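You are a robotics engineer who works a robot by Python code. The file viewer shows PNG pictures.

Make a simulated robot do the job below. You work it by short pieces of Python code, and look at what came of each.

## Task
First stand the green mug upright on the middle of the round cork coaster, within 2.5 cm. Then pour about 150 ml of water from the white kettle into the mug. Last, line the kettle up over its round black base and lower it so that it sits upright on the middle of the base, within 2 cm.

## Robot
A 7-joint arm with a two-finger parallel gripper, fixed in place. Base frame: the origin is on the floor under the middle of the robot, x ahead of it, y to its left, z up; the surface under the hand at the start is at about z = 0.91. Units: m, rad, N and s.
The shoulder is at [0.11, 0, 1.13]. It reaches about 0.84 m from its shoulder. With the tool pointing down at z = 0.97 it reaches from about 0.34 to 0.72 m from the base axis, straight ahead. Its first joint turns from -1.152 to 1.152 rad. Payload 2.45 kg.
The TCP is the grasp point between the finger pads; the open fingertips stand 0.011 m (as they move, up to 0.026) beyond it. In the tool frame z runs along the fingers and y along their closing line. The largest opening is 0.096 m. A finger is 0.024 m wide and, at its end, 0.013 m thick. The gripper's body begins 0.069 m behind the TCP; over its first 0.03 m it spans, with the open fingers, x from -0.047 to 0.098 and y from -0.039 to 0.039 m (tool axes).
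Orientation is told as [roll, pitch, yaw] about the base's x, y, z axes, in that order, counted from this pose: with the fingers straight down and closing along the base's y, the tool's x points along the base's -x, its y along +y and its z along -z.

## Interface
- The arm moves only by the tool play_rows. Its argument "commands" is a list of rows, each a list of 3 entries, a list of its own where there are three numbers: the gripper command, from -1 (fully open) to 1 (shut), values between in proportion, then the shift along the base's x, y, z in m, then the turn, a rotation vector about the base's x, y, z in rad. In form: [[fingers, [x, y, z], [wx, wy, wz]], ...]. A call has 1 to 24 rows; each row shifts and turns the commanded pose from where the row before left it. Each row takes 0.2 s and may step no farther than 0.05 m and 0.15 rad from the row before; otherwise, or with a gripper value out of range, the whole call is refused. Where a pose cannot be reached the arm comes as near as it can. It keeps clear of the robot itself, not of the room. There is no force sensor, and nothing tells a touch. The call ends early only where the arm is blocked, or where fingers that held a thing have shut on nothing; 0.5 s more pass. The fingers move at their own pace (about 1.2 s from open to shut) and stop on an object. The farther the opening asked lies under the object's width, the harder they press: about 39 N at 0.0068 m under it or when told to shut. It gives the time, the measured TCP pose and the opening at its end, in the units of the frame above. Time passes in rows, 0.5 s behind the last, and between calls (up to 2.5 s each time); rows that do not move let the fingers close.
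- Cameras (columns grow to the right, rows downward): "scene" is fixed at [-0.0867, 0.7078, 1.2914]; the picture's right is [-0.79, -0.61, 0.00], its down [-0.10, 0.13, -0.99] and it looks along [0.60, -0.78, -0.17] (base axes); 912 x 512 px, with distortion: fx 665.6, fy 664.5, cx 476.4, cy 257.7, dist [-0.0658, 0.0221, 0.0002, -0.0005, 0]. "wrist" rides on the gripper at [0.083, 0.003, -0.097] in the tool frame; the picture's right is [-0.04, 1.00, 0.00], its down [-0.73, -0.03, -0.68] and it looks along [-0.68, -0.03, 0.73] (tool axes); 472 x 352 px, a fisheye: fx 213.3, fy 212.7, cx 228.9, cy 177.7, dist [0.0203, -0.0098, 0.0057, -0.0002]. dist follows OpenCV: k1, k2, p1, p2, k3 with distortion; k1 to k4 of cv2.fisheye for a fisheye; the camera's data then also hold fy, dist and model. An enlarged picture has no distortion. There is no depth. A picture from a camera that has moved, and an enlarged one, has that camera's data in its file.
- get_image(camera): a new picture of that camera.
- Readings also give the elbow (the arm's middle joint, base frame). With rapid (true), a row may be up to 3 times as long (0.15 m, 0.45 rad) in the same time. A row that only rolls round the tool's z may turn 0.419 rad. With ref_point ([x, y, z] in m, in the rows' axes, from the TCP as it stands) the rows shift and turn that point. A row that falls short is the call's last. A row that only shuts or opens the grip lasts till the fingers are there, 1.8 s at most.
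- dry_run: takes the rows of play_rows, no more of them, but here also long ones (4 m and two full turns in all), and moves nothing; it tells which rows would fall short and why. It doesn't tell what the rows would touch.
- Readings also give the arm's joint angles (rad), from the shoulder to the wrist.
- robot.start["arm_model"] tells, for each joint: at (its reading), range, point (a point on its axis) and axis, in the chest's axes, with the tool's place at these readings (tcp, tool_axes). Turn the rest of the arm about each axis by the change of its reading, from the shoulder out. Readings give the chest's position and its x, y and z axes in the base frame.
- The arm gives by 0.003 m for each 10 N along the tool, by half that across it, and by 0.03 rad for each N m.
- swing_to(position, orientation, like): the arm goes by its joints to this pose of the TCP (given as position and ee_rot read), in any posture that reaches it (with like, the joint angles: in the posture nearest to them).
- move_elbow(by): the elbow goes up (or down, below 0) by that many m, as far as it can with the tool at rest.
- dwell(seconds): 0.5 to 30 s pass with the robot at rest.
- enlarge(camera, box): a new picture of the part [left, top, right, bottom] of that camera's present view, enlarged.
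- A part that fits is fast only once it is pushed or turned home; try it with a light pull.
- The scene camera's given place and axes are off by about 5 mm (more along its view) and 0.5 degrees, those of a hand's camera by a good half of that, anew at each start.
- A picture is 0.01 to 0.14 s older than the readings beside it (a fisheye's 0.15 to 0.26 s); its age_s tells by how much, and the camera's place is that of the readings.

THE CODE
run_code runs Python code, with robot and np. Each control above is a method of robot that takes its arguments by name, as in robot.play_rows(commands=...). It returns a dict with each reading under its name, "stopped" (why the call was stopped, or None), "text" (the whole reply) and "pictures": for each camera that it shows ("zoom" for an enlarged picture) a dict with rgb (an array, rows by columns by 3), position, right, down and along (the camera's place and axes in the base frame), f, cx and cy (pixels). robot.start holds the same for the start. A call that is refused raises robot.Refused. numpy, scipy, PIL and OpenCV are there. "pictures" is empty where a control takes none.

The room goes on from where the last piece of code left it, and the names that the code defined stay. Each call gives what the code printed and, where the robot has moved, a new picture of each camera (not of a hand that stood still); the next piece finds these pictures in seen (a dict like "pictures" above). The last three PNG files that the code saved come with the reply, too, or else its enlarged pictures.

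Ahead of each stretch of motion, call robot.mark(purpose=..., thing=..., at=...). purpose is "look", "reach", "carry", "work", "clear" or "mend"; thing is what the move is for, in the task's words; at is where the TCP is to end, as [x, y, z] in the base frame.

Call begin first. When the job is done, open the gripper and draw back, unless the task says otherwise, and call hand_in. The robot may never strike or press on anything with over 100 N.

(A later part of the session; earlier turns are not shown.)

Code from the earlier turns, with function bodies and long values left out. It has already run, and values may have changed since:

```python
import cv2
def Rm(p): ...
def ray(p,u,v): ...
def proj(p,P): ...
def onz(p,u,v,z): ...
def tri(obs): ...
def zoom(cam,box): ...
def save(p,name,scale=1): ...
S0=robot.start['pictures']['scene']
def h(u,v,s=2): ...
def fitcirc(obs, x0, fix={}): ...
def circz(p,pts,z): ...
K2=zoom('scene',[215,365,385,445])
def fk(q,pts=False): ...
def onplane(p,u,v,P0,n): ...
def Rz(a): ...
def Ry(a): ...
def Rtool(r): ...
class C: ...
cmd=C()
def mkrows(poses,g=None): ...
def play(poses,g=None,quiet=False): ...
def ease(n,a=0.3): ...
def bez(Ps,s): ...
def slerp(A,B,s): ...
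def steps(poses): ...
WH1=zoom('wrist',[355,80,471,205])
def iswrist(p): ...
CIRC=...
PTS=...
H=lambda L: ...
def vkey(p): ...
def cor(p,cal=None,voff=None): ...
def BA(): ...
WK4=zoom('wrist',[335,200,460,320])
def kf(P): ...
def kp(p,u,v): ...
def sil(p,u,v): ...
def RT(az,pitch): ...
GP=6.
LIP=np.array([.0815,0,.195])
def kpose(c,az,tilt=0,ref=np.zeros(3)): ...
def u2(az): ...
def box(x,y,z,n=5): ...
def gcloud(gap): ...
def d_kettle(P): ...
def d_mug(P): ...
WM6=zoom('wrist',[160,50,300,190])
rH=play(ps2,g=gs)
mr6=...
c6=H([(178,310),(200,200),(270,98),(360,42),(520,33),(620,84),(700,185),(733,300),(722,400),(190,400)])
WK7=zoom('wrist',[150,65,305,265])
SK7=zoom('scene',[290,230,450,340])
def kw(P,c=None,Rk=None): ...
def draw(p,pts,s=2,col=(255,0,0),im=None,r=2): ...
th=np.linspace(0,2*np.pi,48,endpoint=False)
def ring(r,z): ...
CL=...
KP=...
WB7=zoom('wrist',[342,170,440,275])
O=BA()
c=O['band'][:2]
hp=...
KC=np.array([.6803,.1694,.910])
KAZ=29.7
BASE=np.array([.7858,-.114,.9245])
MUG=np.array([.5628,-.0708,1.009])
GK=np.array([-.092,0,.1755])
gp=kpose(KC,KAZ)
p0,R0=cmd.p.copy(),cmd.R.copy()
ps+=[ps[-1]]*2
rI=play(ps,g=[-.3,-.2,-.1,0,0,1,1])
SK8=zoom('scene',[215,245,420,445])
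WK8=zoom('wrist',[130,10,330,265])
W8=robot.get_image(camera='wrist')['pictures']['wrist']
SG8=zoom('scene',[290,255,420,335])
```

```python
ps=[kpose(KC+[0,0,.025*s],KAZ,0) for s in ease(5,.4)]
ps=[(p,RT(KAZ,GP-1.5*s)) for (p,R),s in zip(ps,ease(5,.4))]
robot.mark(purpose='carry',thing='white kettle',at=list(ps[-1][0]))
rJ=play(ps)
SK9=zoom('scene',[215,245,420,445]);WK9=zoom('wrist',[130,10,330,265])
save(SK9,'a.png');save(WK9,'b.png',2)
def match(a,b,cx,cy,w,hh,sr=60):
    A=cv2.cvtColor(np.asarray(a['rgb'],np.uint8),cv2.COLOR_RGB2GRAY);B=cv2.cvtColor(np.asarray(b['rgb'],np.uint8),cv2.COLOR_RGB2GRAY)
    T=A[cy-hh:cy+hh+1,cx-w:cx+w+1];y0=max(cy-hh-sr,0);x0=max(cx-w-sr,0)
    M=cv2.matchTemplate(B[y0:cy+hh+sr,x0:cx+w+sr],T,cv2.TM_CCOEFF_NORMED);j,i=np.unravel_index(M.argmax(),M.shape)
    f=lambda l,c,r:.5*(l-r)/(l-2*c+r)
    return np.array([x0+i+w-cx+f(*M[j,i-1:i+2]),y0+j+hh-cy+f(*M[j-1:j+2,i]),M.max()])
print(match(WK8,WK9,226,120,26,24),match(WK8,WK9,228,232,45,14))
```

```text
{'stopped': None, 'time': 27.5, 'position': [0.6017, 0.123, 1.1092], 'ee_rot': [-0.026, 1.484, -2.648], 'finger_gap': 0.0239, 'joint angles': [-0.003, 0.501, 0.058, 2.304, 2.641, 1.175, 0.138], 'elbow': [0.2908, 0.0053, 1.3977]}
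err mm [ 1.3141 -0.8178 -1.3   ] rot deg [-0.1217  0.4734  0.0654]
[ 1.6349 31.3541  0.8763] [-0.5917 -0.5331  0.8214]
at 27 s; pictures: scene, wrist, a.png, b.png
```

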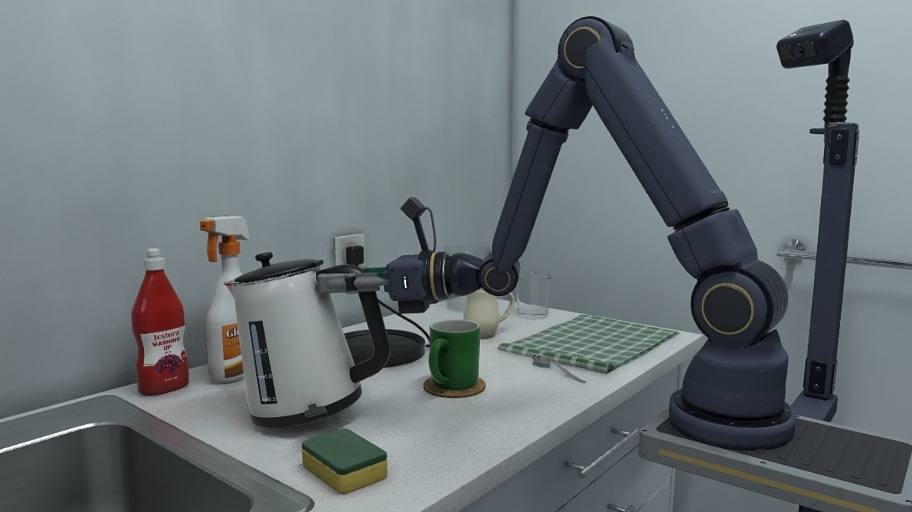

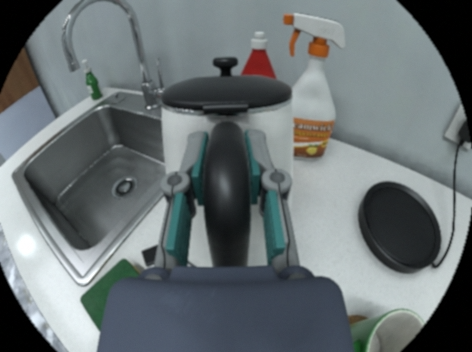

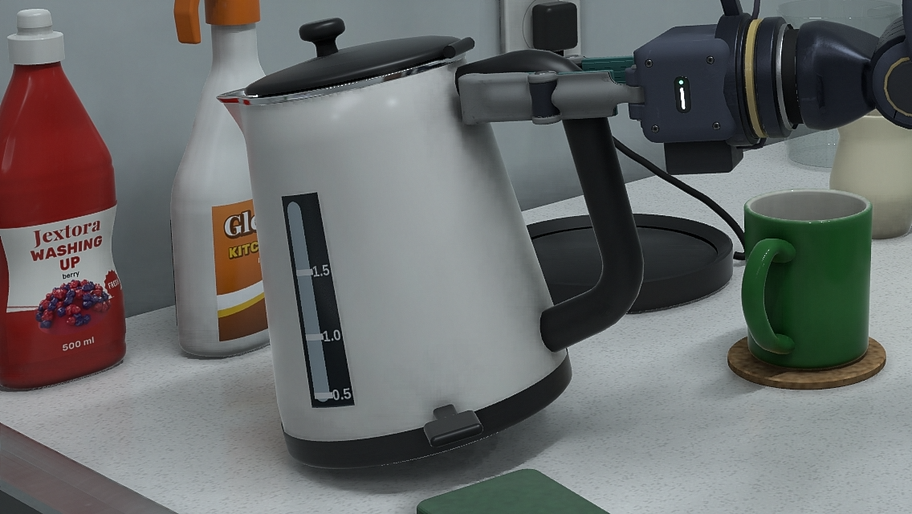

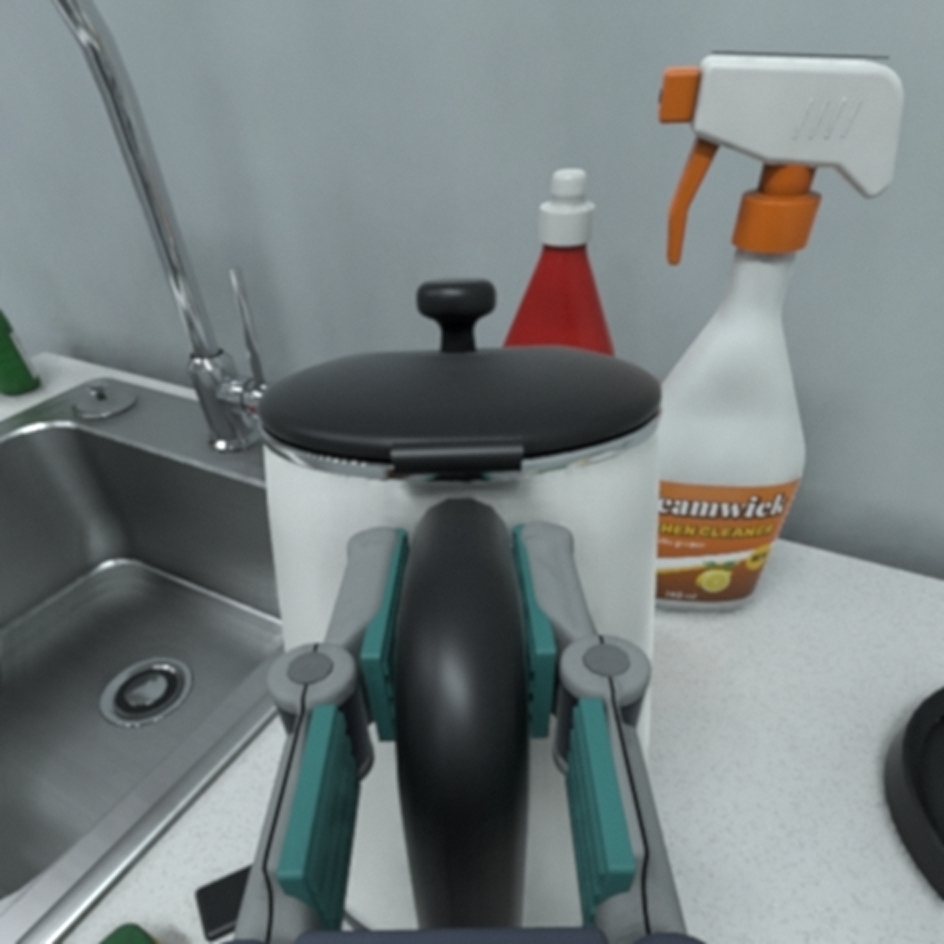

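```python
for r in (rH,rI,rJ):
    p,R=fk(np.array(r['joint angles']));print('fk',p,'pitch',np.degrees(np.arcsin(-R[2,2])),'read',r['position'],np.degrees(np.arcsin(-Rtool(r)[2,2])))
nK=Rz(KAZ)@[0,1,0]
def kpy(p,u,v,y): return kf(onplane(cor(p),u,v,KC+y*nK,nK))[[0,2]]
def rigid(A,B):
    A,B=np.array(A),np.array(B);a,b=A-A.mean(0),B-B.mean(0)
    t=np.arctan2((a[:,0]*b[:,1]-a[:,1]*b[:,0]).sum(),(a*b).sum());R=np.array([[np.cos(t),-np.sin(t)],[np.sin(t),np.cos(t)]])
    T=B.mean(0)-R@A.mean(0);return t,R,T,np.abs(A@R.T+T-B).max()
A=[];B=[]
for u,v,y in [(647,106,.035),(710,102,.035),(656,167,.035),(718,163,.035),(682,137,.035),(880,130,.03),(750,120,.035)]:
    m=match(SK8,SK9,u,v,12,14 if u!=750 else 50,55);print(u,v,m)
    if m[2]>.85 and -52<m[1]<-30: A.append(kpy(SK8,u,v,y));B.append(kpy(SK9,u+m[0],v+m[1],y))
t,R,T,e=rigid(A,B);print('gripper pitch up deg',np.degrees(t),'tcp shift',R@GK[[0,2]]+T-GK[[0,2]],e)
A=[kpy(SK8,*a) for a in [(218,90,0),(333,43,0),(457,94,.0145),(274,289,.066),(273,353,.072),(272,412,.074),(388,445,.068)]]
B=[kpy(SK9,*a) for a in [(218,97,0),(322,28,0),(451,49,.0145),(304,272,.066),(314,337,.072),(323,395,.074),(443,407,.068)]]
t2,R2,T2,e=rigid(A,B);print('kettle',np.degrees(t2),e,'front edge',R2@[.076,0]+T2)
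print('pivot',np.linalg.solve(R2-R,T-T2))
TI=(np.array(rI['position']),Rtool(rI))
for uv in [(408,533),(514,530),(380,655),(537,653),(337,705),(580,700),(305,878),(610,872)]:
    P=onplane(cor(WK8),*h(*uv),TI[0]+TI[1][:,0]*.012,TI[1][:,0]);print(TI[1].T@(P-TI[0]))
SG9=zoom('scene',[300,250,400,310]);SF9=zoom('scene',[235,385,375,445]);WG9=zoom('wrist',[160,115,295,270]);save(SG9,'a.png');save(SF9,'b.png');save(WG9,'c.png',2)
```

```text
fk [0.5861 0.1118 1.1284] pitch 5.831542466459519 read [0.5855, 0.112, 1.1292] 5.773671449587152
fk [0.6014 0.1235 1.0841] pitch 6.011015256339306 read [0.5998, 0.1241, 1.0857] 6.058568075044563
fk [0.6016 0.1226 1.1089] pitch 4.795912989277033 read [0.6017, 0.123, 1.1092] 4.971378170481373
647 106 [  1.1189 -43.8141   0.876 ]
710 102 [  1.5543 -42.8499   0.8772]
656 167 [ -0.4587 -42.6233   0.8215]
718 163 [  0.1317 -42.1198   0.8154]
682 137 [  0.5552 -42.8748   0.8957]
880 130 [  1.8054 -36.8291   0.9563]
750 120 [  1.2747 -37.5377   0.9678]
gripper pitch up deg 1.9578248959785045 tcp shift [-0.0003  0.0254] 0.0014252010689850825
kettle -11.024751761829165 0.0007817237555564627 front edge [0.0385 0.0009]
pivot [-0.0727  0.1794]
[ 0.012  -0.011   0.0238]
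[0.012  0.0128 0.0237]
[ 0.012  -0.013  -0.0169]
[ 0.012   0.0144 -0.0174]
[ 0.012  -0.0187 -0.0287]
[ 0.012   0.0202 -0.0288]
[ 0.012  -0.018  -0.0582]
[ 0.012   0.0199 -0.0581]
at 27 s; pictures: a.png, b.png, c.png
```

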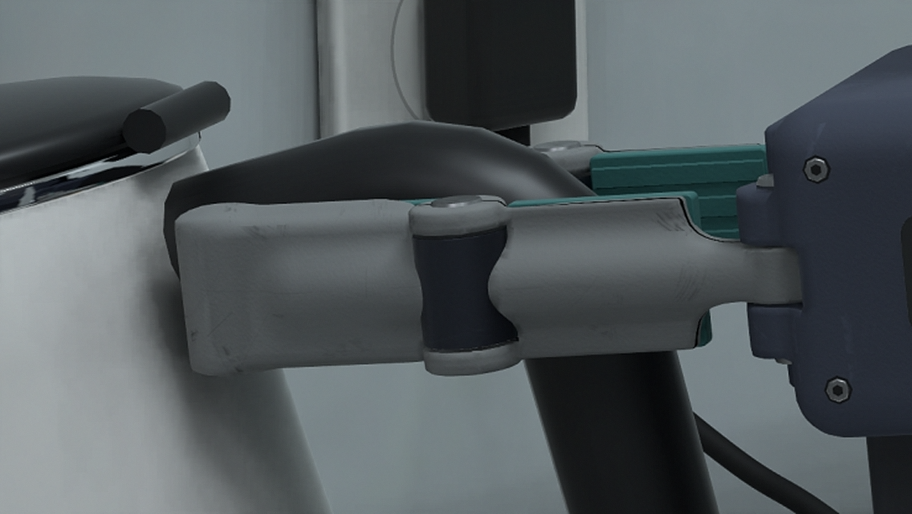

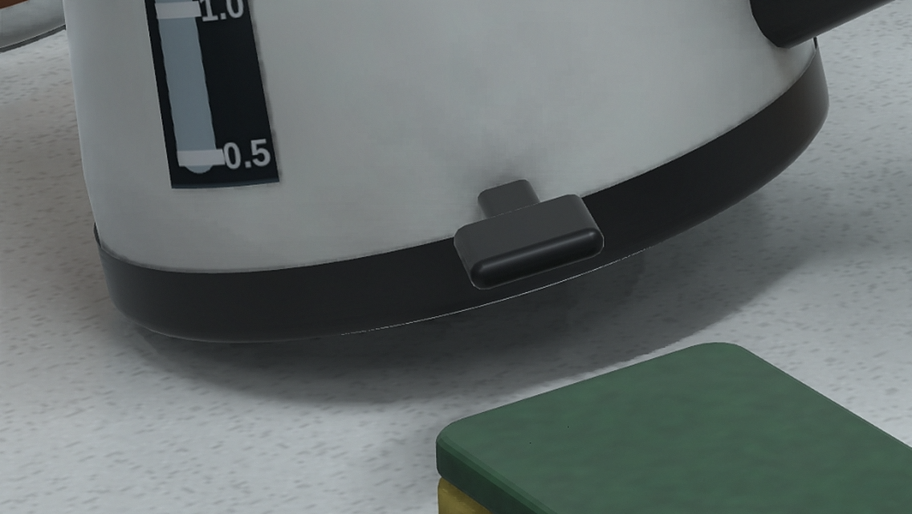

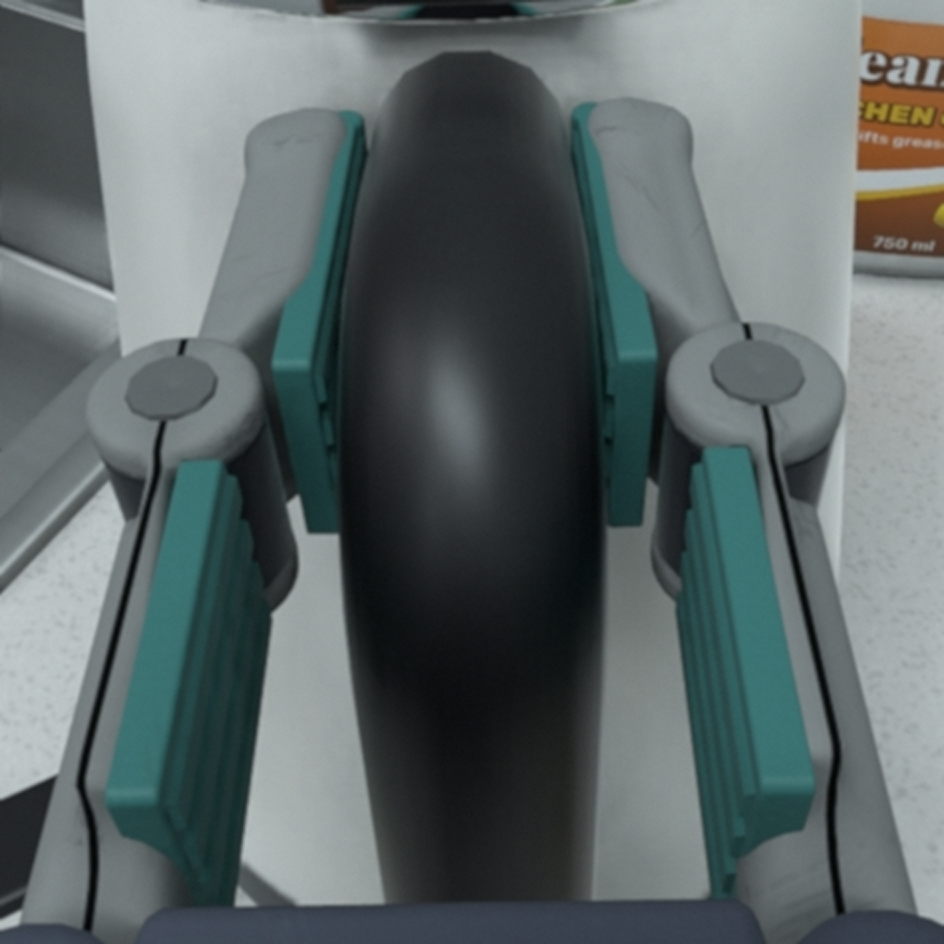

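```python
A=[];B=[]
for u,v,y in [(647,106,.035),(710,102,.035),(656,167,.035),(718,163,.035),(682,137,.035),(890,125,.03)]:
    m=match(SK8,SK9,u,v,14,14 if u<800 else 30,55)
    a,b=kpy(SK8,u,v,y),kpy(SK9,u+m[0],v+m[1],y);print(a,(b-a)*1000,'expected dz',25+np.radians(1.5)*(a[0]-GK[0])*1000)
Sa,Sb=rI['pictures'].get('scene'),rJ['pictures'].get('scene')
if Sa:
    for u,v,y in [(497,293,.03),(412,224,.012),(405,298,.035)]:
        m=match(Sa,Sb,u,v,10,10,25);a,b=kpy(Sa,u,v,y),kpy(Sb,u+m[0],v+m[1],y);print(a,(b-a)*1000,m[2],'expected dz',25+np.radians(1.5)*(a[0]-GK[0])*1000)
cs=cor(S0)
for n,uv in dict(jug=(481,333),glass=(532,313),meas=(470,306),red=(163,387),spray=(232,377),sponge=(345,477),spoon=(560,370),t1=(500,349),t2=(607,372),t3=(678,333),plug=(355,300)).items(): print(n,onz(cs,*uv,.91))
print('wall',onz(cor(WB7),*h(10,2),.91),onz(cor(WB7),*h(830,241),.91))
GB=np.array([-.1215,0,.132])
def bpose(c,az,tilt,phi,pitch,ref=np.zeros(3),off=(0,0,0)):
    Rk=Rz(az)@Ry(tilt);R=Rk@RT(phi,pitch);return (np.array(c)+Rk@(GB-ref)+R@np.array(off,float),R)
for phi,pit in [(60,0),(60,15),(75,15),(90,15),(-60,0),(-75,0),(-90,0),(-60,15)]:
  for paz in ((-15,0,15) if phi>0 else (-30,0,30,60,90)):
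    ps=[gp,(gp[0]-.06*u2(KAZ),gp[1]),bpose(KC+[0,0,.03],KAZ,0,phi/2,pit,off=(0,0,-.05)),bpose(KC,KAZ,0,phi,pit,off=(0,0,-.05)),bpose(KC,KAZ,0,phi,pit),bpose(KC+[0,0,.12],KAZ,0,phi,pit),
        bpose(MUG+[0,0,.2],paz,15,phi,pit,LIP),bpose(MUG-.02*u2(paz)+[0,0,.06],paz,48,phi,pit,LIP),bpose(MUG-.015*u2(paz)+[0,0,.02],paz,70,phi,pit,LIP),bpose(MUG-.015*u2(paz)+[0,0,.02],paz,88,phi,pit,LIP),
        bpose(MUG+[0,0,.2],paz,15,phi,pit,LIP),bpose(BASE+[0,0,.1],paz,0,phi,pit),bpose(BASE,paz,0,phi,pit)]
    try: print(phi,pit,paz,robot.dry_run(commands=mkrows(ps))['text'])
    except robot.Refused as e: print(e)
```

```text
[-0.1712  0.2002] [-1.0186 22.7021] expected dz 22.925677569685746
[-0.2042  0.2033] [-1.0503 22.1352] expected dz 22.06329510771451
[-0.1754  0.1683] [-0.1721 22.378 ] expected dz 22.815788003173118
[-0.208   0.1717] [-0.3036 21.9889] expected dz 21.963165640704172
[-0.1893  0.1846] [-0.5998 22.3427] expected dz 22.451630595209725
[-0.2957  0.1934] [-0.7772 18.9527] expected dz 19.666953979009097
jug [ 0.7197 -0.3476  0.91  ]
glass [ 0.7301 -0.5571  0.91  ]
meas [ 0.8864 -0.5223  0.91  ]
red [0.9227 0.2271 0.91  ]
spray [0.8796 0.1291 0.91  ]
sponge [0.4698 0.2411 0.91  ]
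spoon [ 0.47   -0.2453  0.91  ]
t1 [ 0.6234 -0.281   0.91  ]
t2 [ 0.4006 -0.2856  0.91  ]
t3 [ 0.3954 -0.6007  0.91  ]
plug [ 1.1524 -0.3918  0.91  ]
wall [0.976  0.0214 0.91  ] [ 0.9714 -0.2954  0.91  ]
60 0 -15 would fall short: row 7, 11 (row 7: joint 4 at its end (1 is at the shoulder); short by 0.021 m and 0.07 rad; another posture of the arm reaches the last pose)
60 0 0 every row is in reach
60 0 15 every row is in reach
60 15 -15 every row is in reach
60 15 0 every row is in reach
60 15 15 would fall short: row 10 (row 10: joint 1, 6 at its end (1 is at the shoulder); short by 0.026 m and 0.122 rad; another posture of the arm reaches the last pose)
75 15 -15 every row is in reach
75 15 0 every row is in reach
75 15 15 would fall short: row 9, 10, 11, 12, 13 (row 9: joint 1, 6 at its end (1 is at the shoulder); short by 0.031 m and 0.192 rad; no clear posture reaches the last pose from here; it does with the tool turned by [0.0, -0.14, -0.506] rad about the base axes)
90 15 -15 every row is in reach
90 15 0 would fall short: row 12, 13 (row 12: joint 6 at its end (1 is at the shoulder); short by 0.032 m and 0.017 rad; no clear posture reaches the last pose from here; it does with the tool turned by [0.0, -0.14, -0.506] rad about the base axes)
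90 15 15 would fall short: row 7, 8, 9, 10, 11, 12, 13 (row 7: joint 1, 6 at its end (1 is at the shoulder); short by 0.051 m and 0.052 rad; no clear posture reaches the last pose from here)
-60 0 -30 would fall short: row 3, 4, 5, 6, 7, 8, 9, 10, 11, 12, 13 (row 3: joint 4, 5 at its end (1 is at the shoulder); short by 0.023 m and 0.384 rad; another posture of the arm reaches the last pose)
-60 0 0 would fall short: row 3, 4, 5, 6, 7, 8, 9, 10, 11, 12, 13 (row 3: joint 4, 5 at its end (1 is at the shoulder); short by 0.023 m and 0.384 rad; another posture of the arm reaches the last pose)
-60 0 30 would fall short: row 3, 4, 5, 6, 7, 8, 9, 10, 11, 12, 13 (row 3: joint 4, 5 at its end (1 is at the shoulder); short by 0.023 m and 0.384 rad; another posture of the arm reaches the last pose)
-60 0 60 would fall short: row 3, 4, 5, 6, 7, 8, 9, 10 (row 3: joint 4, 5 at its end (1 is at the shoulder); short by 0.023 m and 0.384 rad; another posture of the arm reaches the last pose)
-60 0 90 would fall short: row 3, 4, 5, 6, 7 (row 3: joint 4, 5 at its end (1 is at the shoulder); short by 0.023 m and 0.384 rad; another posture of the arm reaches the last pose)
-75 0 -30 would fall short: row 3, 4, 5, 6, 7, 8, 9, 10, 11, 12, 13 (row 3: joint 4, 5 at its end (1 is at the shoulder); short by 0.027 m and 0.524 rad; no clear posture reaches the last pose from here; it does with the tool turned by [0.0, 0.0, 0.524] rad about the base axes)
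-75 0 0 would fall short: row 3, 4, 5, 6, 7, 8, 9, 10, 11, 12, 13 (row 3: joint 4, 5 at its end (1 is at the shoulder); short by 0.027 m and 0.524 rad; another posture of the arm reaches the last pose)
-75 0 30 would fall short: row 3, 4, 5, 6, 7, 8, 9, 10, 11, 12, 13 (row 3: joint 4, 5 at its end (1 is at the shoulder); short by 0.027 m and 0.524 rad; another posture of the arm reaches the last pose)
-75 0 60 would fall short: row 3, 4, 5, 6, 7, 8, 9, 10, 11, 12, 13 (row 3: joint 4, 5 at its end (1 is at the shoulder); short by 0.027 m and 0.524 rad; another posture of the arm reaches the last pose)
-75 0 90 would fall short: row 3, 4, 5, 6, 7 (row 3: joint 4, 5 at its end (1 is at the shoulder); short by 0.027 m and 0.524 rad; another posture of the arm reaches the last pose)
-90 0 -30 would fall short: row 3, 4, 5, 6, 7, 8, 9, 10, 11, 12, 13 (row 3: joint 4, 5 at its end (1 is at the shoulder); short by 0.031 m and 0.646 rad; no clear posture reaches the last pose from here)
-90 0 0 would fall short: row 3, 4, 5, 6, 7, 8, 9, 10, 11, 12, 13 (row 3: joint 4, 5 at its end (1 is at the shoulder); short by 0.031 m and 0.646 rad; another posture of the arm reaches the last pose)
-90 0 30 would fall short: row 3, 4, 5, 6, 7, 8, 9, 10, 11, 12, 13 (row 3: joint 4, 5 at its end (1 is at the shoulder); short by 0.031 m and 0.646 rad; another posture of the arm reaches the last pose)
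-90 0 60 would fall short: row 3, 4, 5, 6, 7, 8, 9, 10, 11, 12, 13 (row 3: joint 4, 5 at its end (1 is at the shoulder); short by 0.031 m and 0.646 rad; another posture of the arm reaches the last pose)
-90 0 90 would fall short: row 3, 4, 5, 6, 7 (row 3: joint 4, 5 at its end (1 is at the shoulder); short by 0.031 m and 0.646 rad; another posture of the arm reaches the last pose)
-60 15 -30 would fall short: row 3, 4, 5, 6, 7, 8, 9, 10, 11, 12, 13 (row 3: joint 4, 5 at its end (1 is at the shoulder); short by 0.019 m and 0.384 rad; another posture of the arm reaches the last pose)
-60 15 0 would fall short: row 3, 4, 5, 6, 7, 8, 9, 10, 11, 12, 13 (row 3: joint 4, 5 at its end (1 is at the shoulder); short by 0.019 m and 0.384 rad; another posture of the arm reaches the last pose)
-60 15 30 would fall short: row 3, 4, 5, 6, 7, 8, 9, 10, 11, 12 (row 3: joint 4, 5 at its end (1 is at the shoulder); short by 0.019 m and 0.384 rad; another posture of the arm reaches the last pose)
-60 15 60 would fall short: row 3, 4, 5, 6, 7, 8, 9, 11, 12, 13 (row 3: joint 4, 5 at its end (1 is at the shoulder); short by 0.019 m and 0.384 rad; another posture of the arm reaches the last pose)
-60 15 90 would fall short: row 3, 4, 5, 6, 7 (row 3: joint 4, 5 at its end (1 is at the shoulder); short by 0.019 m and 0.384 rad; another posture of the arm reaches the last pose)
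at 27 s; pictures: scene, wrist
```

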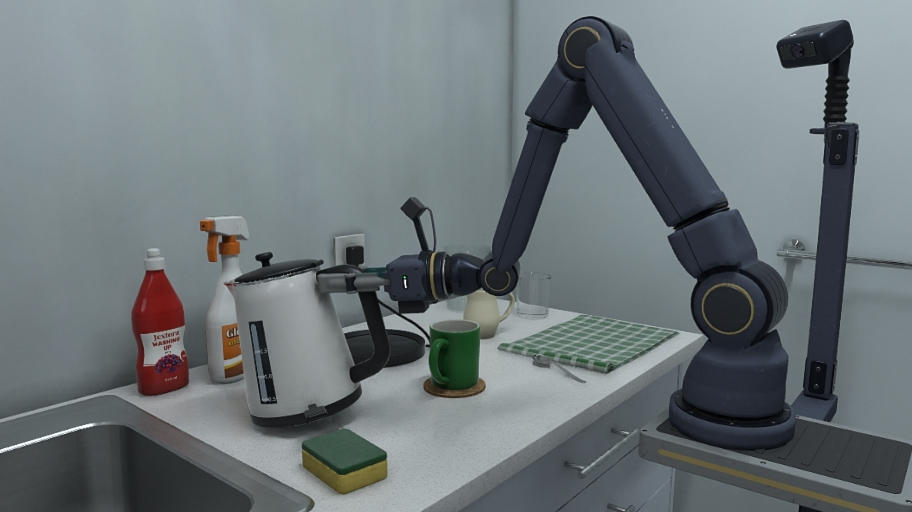

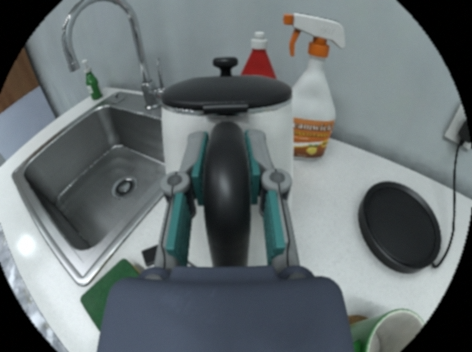

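```python
Wc=cor(W8);CT=TI[1].T@(Wc['position']-TI[0]);CR=Rm(Wc)@TI[1]   # camera in tool frame
def wcam(p,R):
    q=dict(W8);q['position']=p+R@CT;q['right'],q['down'],q['along']=CR@R.T;return q
def in_kettle(Q):
    r=np.hypot(Q[...,0],Q[...,1]);z=Q[...,2]
    body=(z>0)&(z<.197)&(r<.0807-.108*z)
    lid=(z>=.197)&(r<.06)&(z<.199+.0135*np.sqrt(np.clip(1-(r/.06)**2,0,1)))
    knob=(np.hypot(Q[...,0]-.0125,Q[...,1])<.0125)&(z<.228)&(z>.2)
    sp=(z>.16)&(z<.197)&(Q[...,0]>0)&(Q[...,0]+.9*abs(Q[...,1])<.065+(z-.16)*.6)
    return body|lid|knob|sp
def view(phi,pit,up,gz,tilt,depth=.045,dz=0.,hl=.025):
    R=RT(phi,pit)@(np.eye(3) if up else Rz(180));p=np.array([-.1215,0,gz])-dz*R[:,2]
    Rk=Ry(tilt);c=np.array([-.012,0,hl])-Rk@LIP
    q=wcam(c+Rk@p,Rk@R);P=ring(.0345,-depth);o=q['position']
    f=(0-P[:,2])/(o[2]-P[:,2]);X=P+(o-P)*f[:,None];ok=np.hypot(X[:,0],X[:,1])<.035
    S=P[:,None]+(o-P)[:,None]*np.linspace(0,1,150)[None,:,None]
    ok&=~in_kettle((S-c)@Rk).any(1)
    d=(P-o);d/=np.linalg.norm(d,axis=1)[:,None];ang=np.degrees(np.arccos(d@q['along']));uv=proj(q,P)
    inf=(ang<64)&(uv[:,0]>2)&(uv[:,0]<469)&(uv[:,1]>2)&(uv[:,1]<349)
    return int((ok&inf).sum())
for up in (1,0):
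  for phi in (90,80,72,65,58,-90,-80,-72,-65):
    print('up',up,'phi',phi,[(pit,[view(phi,pit,up,.14,t,dz=.005) for t in (60,70,80)]) for pit in (-10,0,10,20,30,40,50)])
# retained volume against tilt
g=np.arange(-.08,.0801,.002);zz=np.arange(.0137,.195,.002)
X,Y,Z=np.meshgrid(g,g,zz,indexing='ij');m=np.hypot(X,Y)<.0785-.108*Z;VX,VZ=X[m],Z[m]
def Vret(t,lip=(.080,.195)):
    t=np.radians(t);hh=-(VX-lip[0])*np.sin(t)+(VZ-lip[1])*np.cos(t)
    return np.clip(.5-hh/.002,0,1).sum()*8e-3
for t in range(40,100,5): print(t,round(Vret(t)),round(Vret(t,(.0575,.195))),round(min(Vret(t),Vret(t,(.0607,.165)))),round(max(Vret(t),Vret(t,(.0607,.165)))))
```

```text
up 1 phi 90 [(-10, [0, 0, 0]), (0, [0, 0, 0]), (10, [0, 0, 0]), (20, [0, 0, 0]), (30, [0, 0, 0]), (40, [0, 0, 0]), (50, [0, 0, 0])]
up 1 phi 80 [(-10, [0, 0, 1]), (0, [0, 0, 0]), (10, [0, 0, 0]), (20, [0, 0, 0]), (30, [0, 0, 0]), (40, [0, 0, 0]), (50, [0, 0, 0])]
up 1 phi 72 [(-10, [2, 8, 9]), (0, [5, 5, 6]), (10, [2, 4, 3]), (20, [1, 0, 0]), (30, [0, 0, 0]), (40, [0, 0, 0]), (50, [0, 0, 0])]
up 1 phi 65 [(-10, [1, 8, 10]), (0, [8, 13, 13]), (10, [10, 7, 7]), (20, [3, 0, 0]), (30, [0, 0, 0]), (40, [0, 0, 0]), (50, [0, 0, 0])]
up 1 phi 58 [(-10, [0, 8, 11]), (0, [8, 13, 15]), (10, [14, 16, 12]), (20, [5, 1, 0]), (30, [0, 0, 0]), (40, [0, 0, 0]), (50, [0, 0, 0])]
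up 1 phi -90 [(-10, [0, 0, 0]), (0, [0, 0, 0]), (10, [0, 0, 0]), (20, [0, 0, 0]), (30, [0, 0, 0]), (40, [0, 0, 0]), (50, [0, 0, 0])]
up 1 phi -80 [(-10, [0, 0, 4]), (0, [0, 1, 3]), (10, [0, 1, 0]), (20, [0, 0, 0]), (30, [0, 0, 0]), (40, [0, 0, 0]), (50, [0, 0, 0])]
up 1 phi -72 [(-10, [1, 8, 11]), (0, [6, 9, 9]), (10, [5, 5, 5]), (20, [2, 0, 0]), (30, [0, 0, 0]), (40, [0, 0, 0]), (50, [0, 0, 0])]
up 1 phi -65 [(-10, [0, 8, 11]), (0, [8, 12, 15]), (10, [14, 11, 9]), (20, [3, 0, 0]), (30, [0, 0, 0]), (40, [0, 0, 0]), (50, [0, 0, 0])]
up 0 phi 90 [(-10, [0, 0, 0]), (0, [0, 0, 0]), (10, [0, 0, 2]), (20, [0, 1, 3]), (30, [0, 0, 0]), (40, [0, 0, 0]), (50, [0, 0, 0])]
up 0 phi 80 [(-10, [0, 0, 0]), (0, [0, 0, 0]), (10, [0, 0, 0]), (20, [0, 1, 1]), (30, [2, 0, 0]), (40, [0, 0, 0]), (50, [0, 0, 0])]
up 0 phi 72 [(-10, [0, 0, 0]), (0, [0, 0, 0]), (10, [0, 0, 0]), (20, [0, 0, 0]), (30, [0, 0, 0]), (40, [0, 0, 0]), (50, [0, 0, 0])]
up 0 phi 65 [(-10, [0, 0, 0]), (0, [0, 0, 0]), (10, [0, 0, 0]), (20, [0, 0, 0]), (30, [0, 0, 0]), (40, [0, 0, 0]), (50, [0, 0, 0])]
up 0 phi 58 [(-10, [0, 0, 0]), (0, [0, 0, 0]), (10, [0, 0, 0]), (20, [0, 0, 0]), (30, [0, 0, 0]), (40, [0, 0, 0]), (50, [0, 0, 0])]
up 0 phi -90 [(-10, [0, 0, 0]), (0, [0, 0, 0]), (10, [0, 0, 1]), (20, [1, 3, 4]), (30, [1, 2, 0]), (40, [0, 0, 0]), (50, [0, 0, 0])]
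up 0 phi -80 [(-10, [0, 0, 0]), (0, [0, 0, 0]), (10, [0, 0, 1]), (20, [0, 2, 3]), (30, [3, 1, 0]), (40, [0, 0, 0]), (50, [0, 0, 0])]
up 0 phi -72 [(-10, [0, 0, 0]), (0, [0, 0, 0]), (10, [0, 0, 0]), (20, [0, 0, 0]), (30, [1, 0, 0]), (40, [0, 0, 0]), (50, [0, 0, 0])]
up 0 phi -65 [(-10, [0, 0, 0]), (0, [0, 0, 0]), (10, [0, 0, 0]), (20, [0, 0, 0]), (30, [0, 0, 0]), (40, [0, 0, 0]), (50, [0, 0, 0])]
40 1791 2035 1603 1791
45 1603 1905 1447 1603
50 1359 1738 1257 1359
55 1084 1519 1053 1084
60 825 1269 825 861
65 594 1024 594 686
70 395 796 395 527
75 229 586 229 385
80 101 397 101 260
85 20 233 20 151
90 0 98 0 63
95 0 8 0 6
at 27 s; pictures: none, as the robot has not moved
```

```python
for uv in [(615,125),(425,425),(222,275)]: print('sponge',onz(cor(WH1),*h(*uv),.942),onz(cor(WH1),*h(*uv),.935))
print('sponge',tri([(cor(K2),700,380),(cor(WH1),*h(425,425))]),tri([(cor(K2),468,455),(cor(WH1),*h(615,125))]))
for k in ('sw1','sw2'): print(k,O[k]-.0375*u2(KAZ))
print(robot.dry_run(commands=mkrows([(gp[0]-.0375*u2(KAZ),gp[1])]))['text'])
```

```text
sponge [0.5289 0.2542 0.942 ] [0.5329 0.2575 0.935 ]
sponge [0.5205 0.1946 0.942 ] [0.5243 0.1959 0.935 ]
sponge [0.4326 0.2095 0.942 ] [0.4336 0.2113 0.935 ]
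sponge (array([0.521 , 0.1947, 0.9402]), [np.float64(0.00043856725194208645), np.float64(0.00043856725194213404)]) (array([0.5295, 0.2548, 0.9407]), [np.float64(6.224959930666448e-05), np.float64(6.224959930687727e-05)])
sw1 [0.5471 0.2238 0.9328]
sw2 [0.5353 0.2039 0.9325]
every row is in reach
at 27 s; pictures: scene, wrist
```

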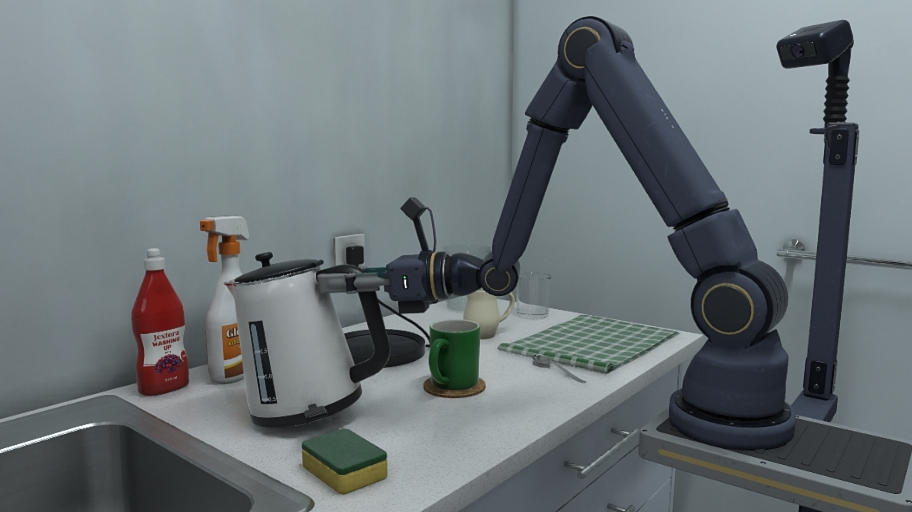

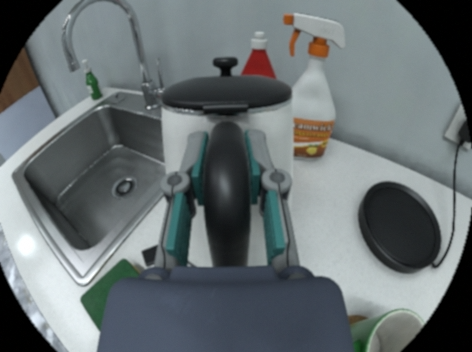

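```python
for uv,y in [((668,214),.02),((742,210),.02),((760,186),0),((790,168),0),((905,165),0)]:
    P=onplane(cor(SK8),*uv,KC+y*nK,nK);print(TI[1].T@(P-TI[0]))
E=np.array([.0385,0,0]);piv=np.array([-.0727,0,.1794])
ps=[]
for s in ease(6,.4):
    t=11*(1-s);P=E+[.003*s**2,0,0]+Ry(t)@(piv-[.076,0,0]);pit=4.5+1.5*s
    ps.append(P+Ry(pit-6)@(GK-piv))
P0=E+Ry(11)@(piv-[.076,0,0])+Ry(-1.5)@(GK-piv);dlt=kf(cmd.p)-P0;print(dlt)
ps=[(kw(P+dlt*(1-s))[0],RT(KAZ,4.5+1.5*s)) for P,s in zip(ps,ease(6,.4))]
print([kf(p) for p,_ in ps])
robot.mark(purpose='mend',thing='white kettle',at=list(ps[-1][0]))
rK=play(ps)
SK10=zoom('scene',[215,245,420,445]);WK10=zoom('wrist',[130,10,330,265])
print(match(WK8,WK10,226,120,26,24),match(WK8,WK10,228,232,45,14))
KC0=KC.copy();KC=KC0-.0345*u2(KAZ)
save(draw(SK10,kw(KP),1),'a.png');save(WK10,'b.png',2)
```

```text
[-0.045  -0.0195 -0.0808]
[-0.0454 -0.0195 -0.1206]
[-0.0381  0.0005 -0.1269]
[-0.0294  0.0006 -0.1442]
[-0.0319  0.0006 -0.2055]
[0.0004 0.     0.0004]
[array([-0.0949, -0.    ,  0.1989]), array([-0.1022,  0.    ,  0.1945]), array([-0.1106,  0.    ,  0.1889]), array([-0.1184, -0.    ,  0.1828]), array([-0.1243, -0.    ,  0.1776]), array([-0.1265, -0.    ,  0.1755])]
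{'stopped': None, 'time': 29.1, 'position': [0.5698, 0.1053, 1.085], 'ee_rot': [0.043, 1.472, -2.58], 'finger_gap': 0.0239, 'joint angles': [0.03, 0.534, 0.031, 2.412, 2.602, 1.299, 0.082], 'elbow': [0.2954, -0.0063, 1.3956]}
err mm [-0.6181 -1.4245 -0.5   ] rot deg [-0.0402 -0.4197  0.0259]
[0.1385 2.7629 0.9941] [0.2629 0.3697 0.9804]
at 29 s; pictures: scene, wrist, a.png, b.png
```

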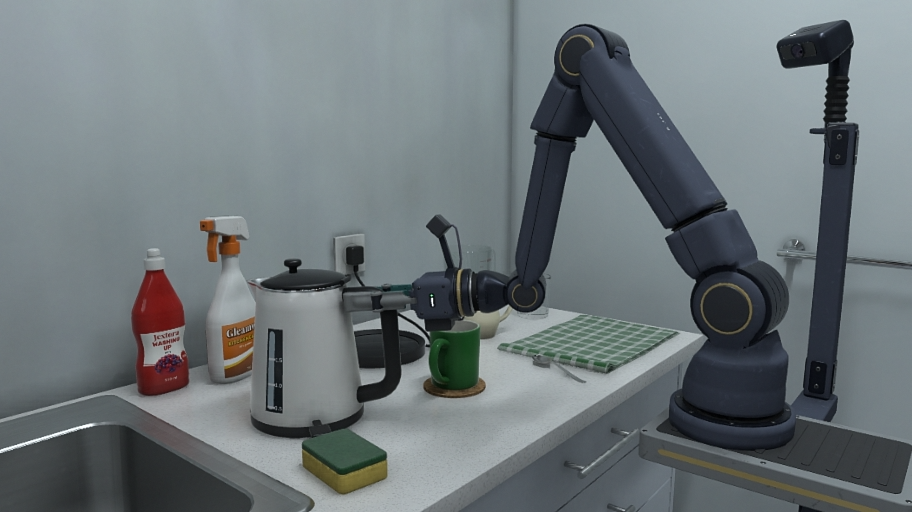

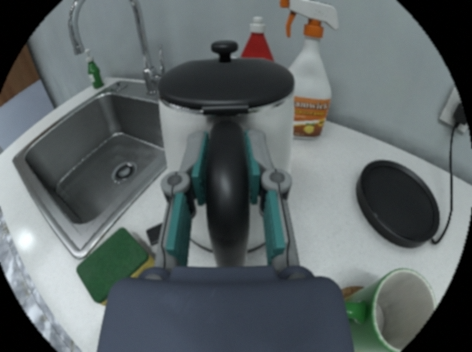

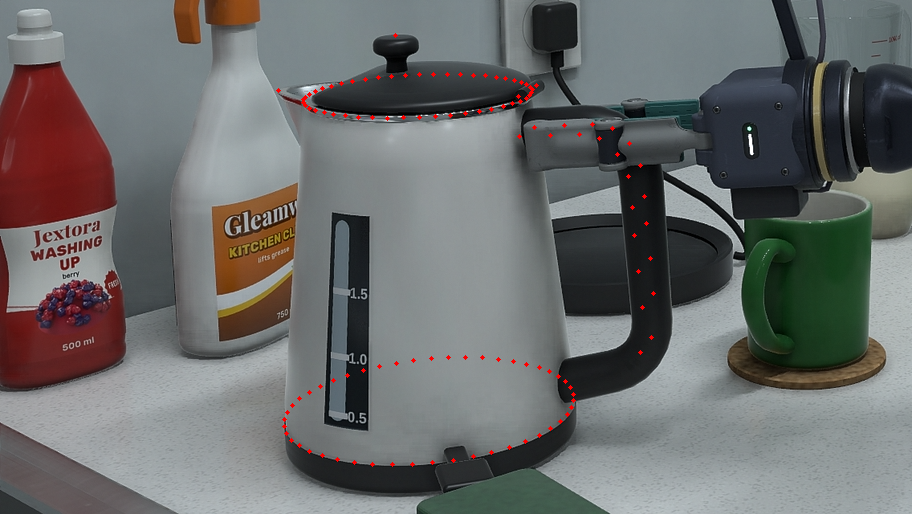

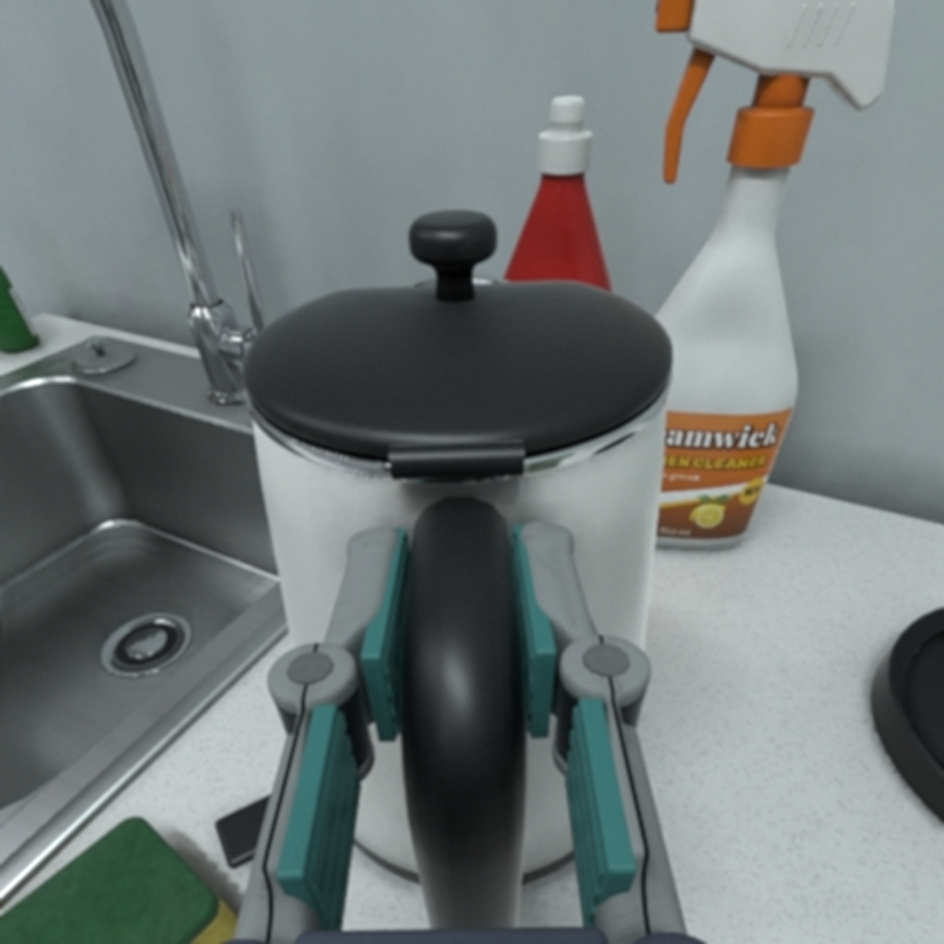

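```python
KC=KC0-.036*u2(KAZ)
def gcloud(gap):
    hg=gap/2;L=[]
    for sg in (1,-1):
        L+=[box((-.0125,.0125),(sg*hg,sg*(hg+.015)),(-.017,.025),7),box((-.017,.017),(sg*(hg+.004),sg*(hg+.02)),(-.032,-.015),4),box((-.0125,.0125),(sg*(hg+.005),sg*(hg+.018)),(-.06,-.03),4)]
    L+=[box((-.033,.033),(-.039,.039),(-.125,-.069)),box((-.047,-.03),(-.02,.02),(-.125,-.08)),box((-.036,.036),(-.036,.036),(-.25,-.125),7),box((.06,.105),(-.02,.025),(-.12,-.075))]
    return np.vstack(L)
def d_mug(P):
    r=np.hypot(*(P[:,:2]-MUG[:2]).T);d1=np.hypot(np.maximum(r-.04,0),np.maximum(P[:,2]-MUG[2],0)).min()
    hc=MUG+.055*u2(104);r=np.hypot(*(P[:,:2]-hc[:2]).T)
    return min(d1,np.hypot(np.maximum(r-.018,0),np.maximum(P[:,2]-1.0,0)).min())
GB=np.array([-.1213,0,.139]);PHI,PIT,ROL=66.,7.,2.5
def gpose(phi,pit,rol,pos):
    R=Rz(KAZ)@Ry(rol)@RT(phi,pit);return (kw(pos)[0]-.001*R[:,2],R)
def sm(x,a,b): t=np.clip((x-a)/(b-a),0,1);return t*t*(3-2*t)
st=kf(cmd.p)+[.001,0,0]
ps=[(cmd.p.copy(),cmd.R.copy())]
N=17
for i in range(1,N+1):
    t=i/N;a=sm(t,0,.36);b=np.interp(t,np.linspace(.2,1,41),np.r_[0,ease(40,.3)])
    ps.append(gpose(PHI*b,6+(PIT-6)*b,ROL*b,st+(GB-st)*a))
GO=-1+2*(1-.046/.096)
print([(round(d_kettle(p+gcloud(.046)@R.T)*1000),round(d_mug(p+gcloud(.046)@R.T)*1000)) for p,R in ps],steps(ps),GO)
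def bpose(c,az,tilt,ref=np.zeros(3)):
    Rk=Rz(az)@Ry(tilt);R=Rk@Ry(ROL)@RT(PHI,PIT);return (np.array(c)+Rk@(GB-ref)-.001*R[:,2],R)
for paz in (-15,-5,5,15):
    rest=[bpose(KC+[0,0,.12],KAZ,0),bpose(MUG+[0,0,.2],paz,25,LIP),bpose(MUG-.02*u2(paz)+[0,0,.06],paz,48,LIP),bpose(MUG-.015*u2(paz)+[0,0,.02],paz,70,LIP),bpose(MUG-.015*u2(paz)+[0,0,.02],paz,88,LIP),
        bpose(MUG+[0,0,.2],paz,25,LIP),bpose(BASE+[0,0,.1],paz,0),bpose(BASE,paz,0)]
    print(paz,robot.dry_run(commands=mkrows(ps[1::2]+rest))['text'])
d=robot.dry_run(commands=mkrows(ps,GO));print(d['text'])
assert 'every row' in d['text'] and steps(ps)[2]<.15 and min(d_mug(p+gcloud(.046)@R.T) for p,R in ps)>.006 and min(d_kettle(p+gcloud(.046)@R.T) for p,R in ps)>.004
robot.mark(purpose='mend',thing='white kettle',at=list(ps[-1][0]))
rL=play(ps,g=GO)
SK11=zoom('scene',[240,245,500,445]);WK11=zoom('wrist',[150,80,330,265])
save(draw(SK11,kw(KP),1),'a.png');save(draw(WK11,kw(KP)),'b.png')
```

```text
[(7, 73), (9, 70), (11, 65), (11, 59), (11, 54), (10, 48), (11, 42), (11, 36), (10, 31), (10, 28), (10, 24), (10, 17), (10, 13), (10, 10), (10, 9), (10, 9), (10, 10), (10, 10)] (18, np.float64(0.0115138185919038), np.float64(0.10846311774556583)) 0.04166666666666674
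-15 every row is in reach
-5 every row is in reach
5 every row is in reach
15 would fall short: row 11, 15, 16, 17 (row 11: joint 1, 6 at its end (1 is at the shoulder); short by 0.023 m and 0.035 rad; no clear posture reaches the last pose from here; it does with the tool turned by [0.349, -0.105, -0.384] rad about the base axes)
every row is in reach
{'stopped': None, 'time': 33.7, 'position': [0.5436, 0.0913, 1.0488], 'ee_rot': [-0.311, 1.424, -1.782], 'finger_gap': 0.0459, 'joint angles': [0.175, 0.927, -0.129, 1.585, 1.257, 1.742, 0.609], 'elbow': [0.3798, -0.0511, 1.3025]}
err mm [-0.1678  0.8205 -0.3394] rot deg [-0.0229  0.2808 -0.1417]
at 34 s; pictures: scene, wrist, a.png, b.png
```

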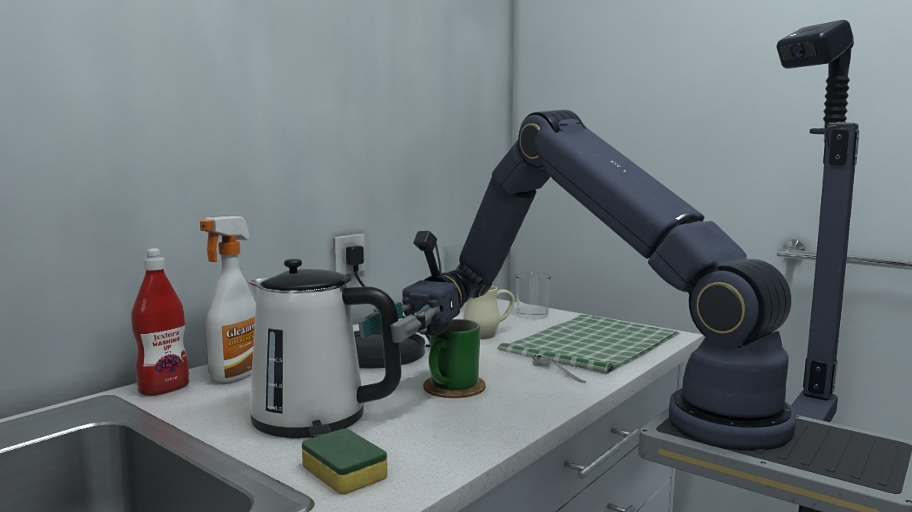

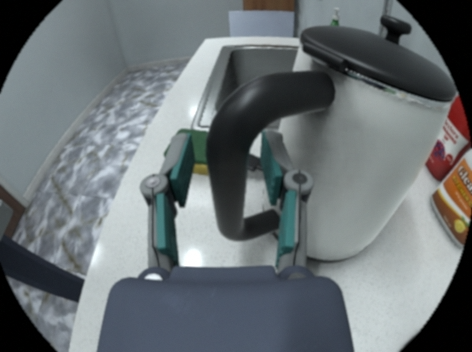

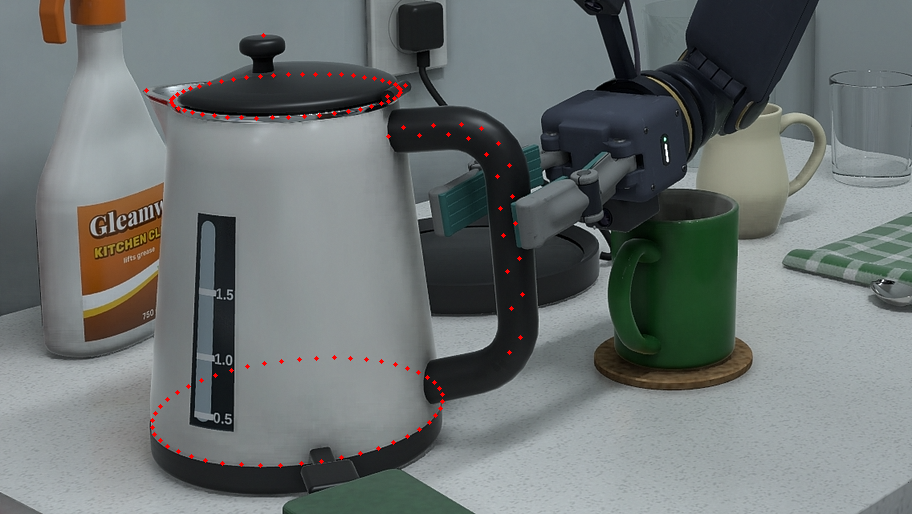

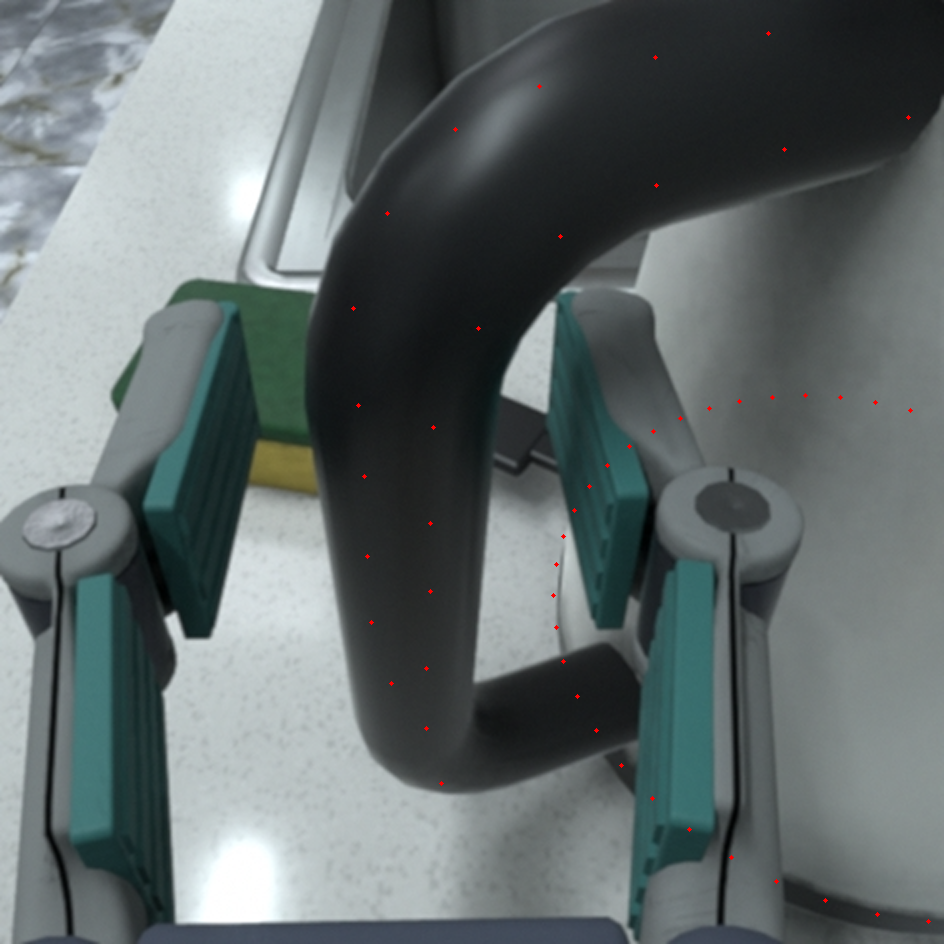

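```python
gp2=(cmd.p.copy(),cmd.R.copy())
robot.mark(purpose='reach',thing='white kettle',at=list(gp2[0]))
rM=play([gp2]*2,g=1)
SK12=zoom('scene',[240,235,500,445]);WK12=zoom('wrist',[290,12,420,110]);W12=robot.get_image(camera='wrist')['pictures']['wrist']
ps=[(gp2[0]+[0,0,.02*s],gp2[1]) for s in ease(5,.4)]
robot.mark(purpose='carry',thing='white kettle',at=list(ps[-1][0]))
rN=play(ps)
SK13=zoom('scene',[240,235,500,445]);WK13=zoom('wrist',[290,12,420,110])
save(draw(SK13,kw(KP)+[0,0,.02],1),'a.png');save(np.hstack([WK12['rgb'],WK13['rgb']]),'b.png',1.5);save(SK12,'c.png')
```

```text
{'stopped': None, 'time': 35.3, 'position': [0.5437, 0.0913, 1.0489], 'ee_rot': [-0.331, 1.424, -1.801], 'finger_gap': 0.0219, 'joint angles': [0.175, 0.927, -0.129, 1.587, 1.258, 1.742, 0.611], 'elbow': [0.3798, -0.0511, 1.3025]}
err mm [-0.0678  0.8205 -0.2394] rot deg [ 0.0135  0.4444 -0.0966]
{'stopped': None, 'time': 36.9, 'position': [0.5433, 0.0891, 1.0683], 'ee_rot': [-0.383, 1.415, -1.852], 'finger_gap': 0.0231, 'joint angles': [0.175, 0.88, -0.129, 1.595, 1.251, 1.751, 0.656], 'elbow': [0.371, -0.0505, 1.312]}
err mm [-0.4678 -1.3795 -0.8394] rot deg [-0.3722  1.0088 -0.0749]
at 37 s; pictures: scene, wrist, a.png, b.png, c.png
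```

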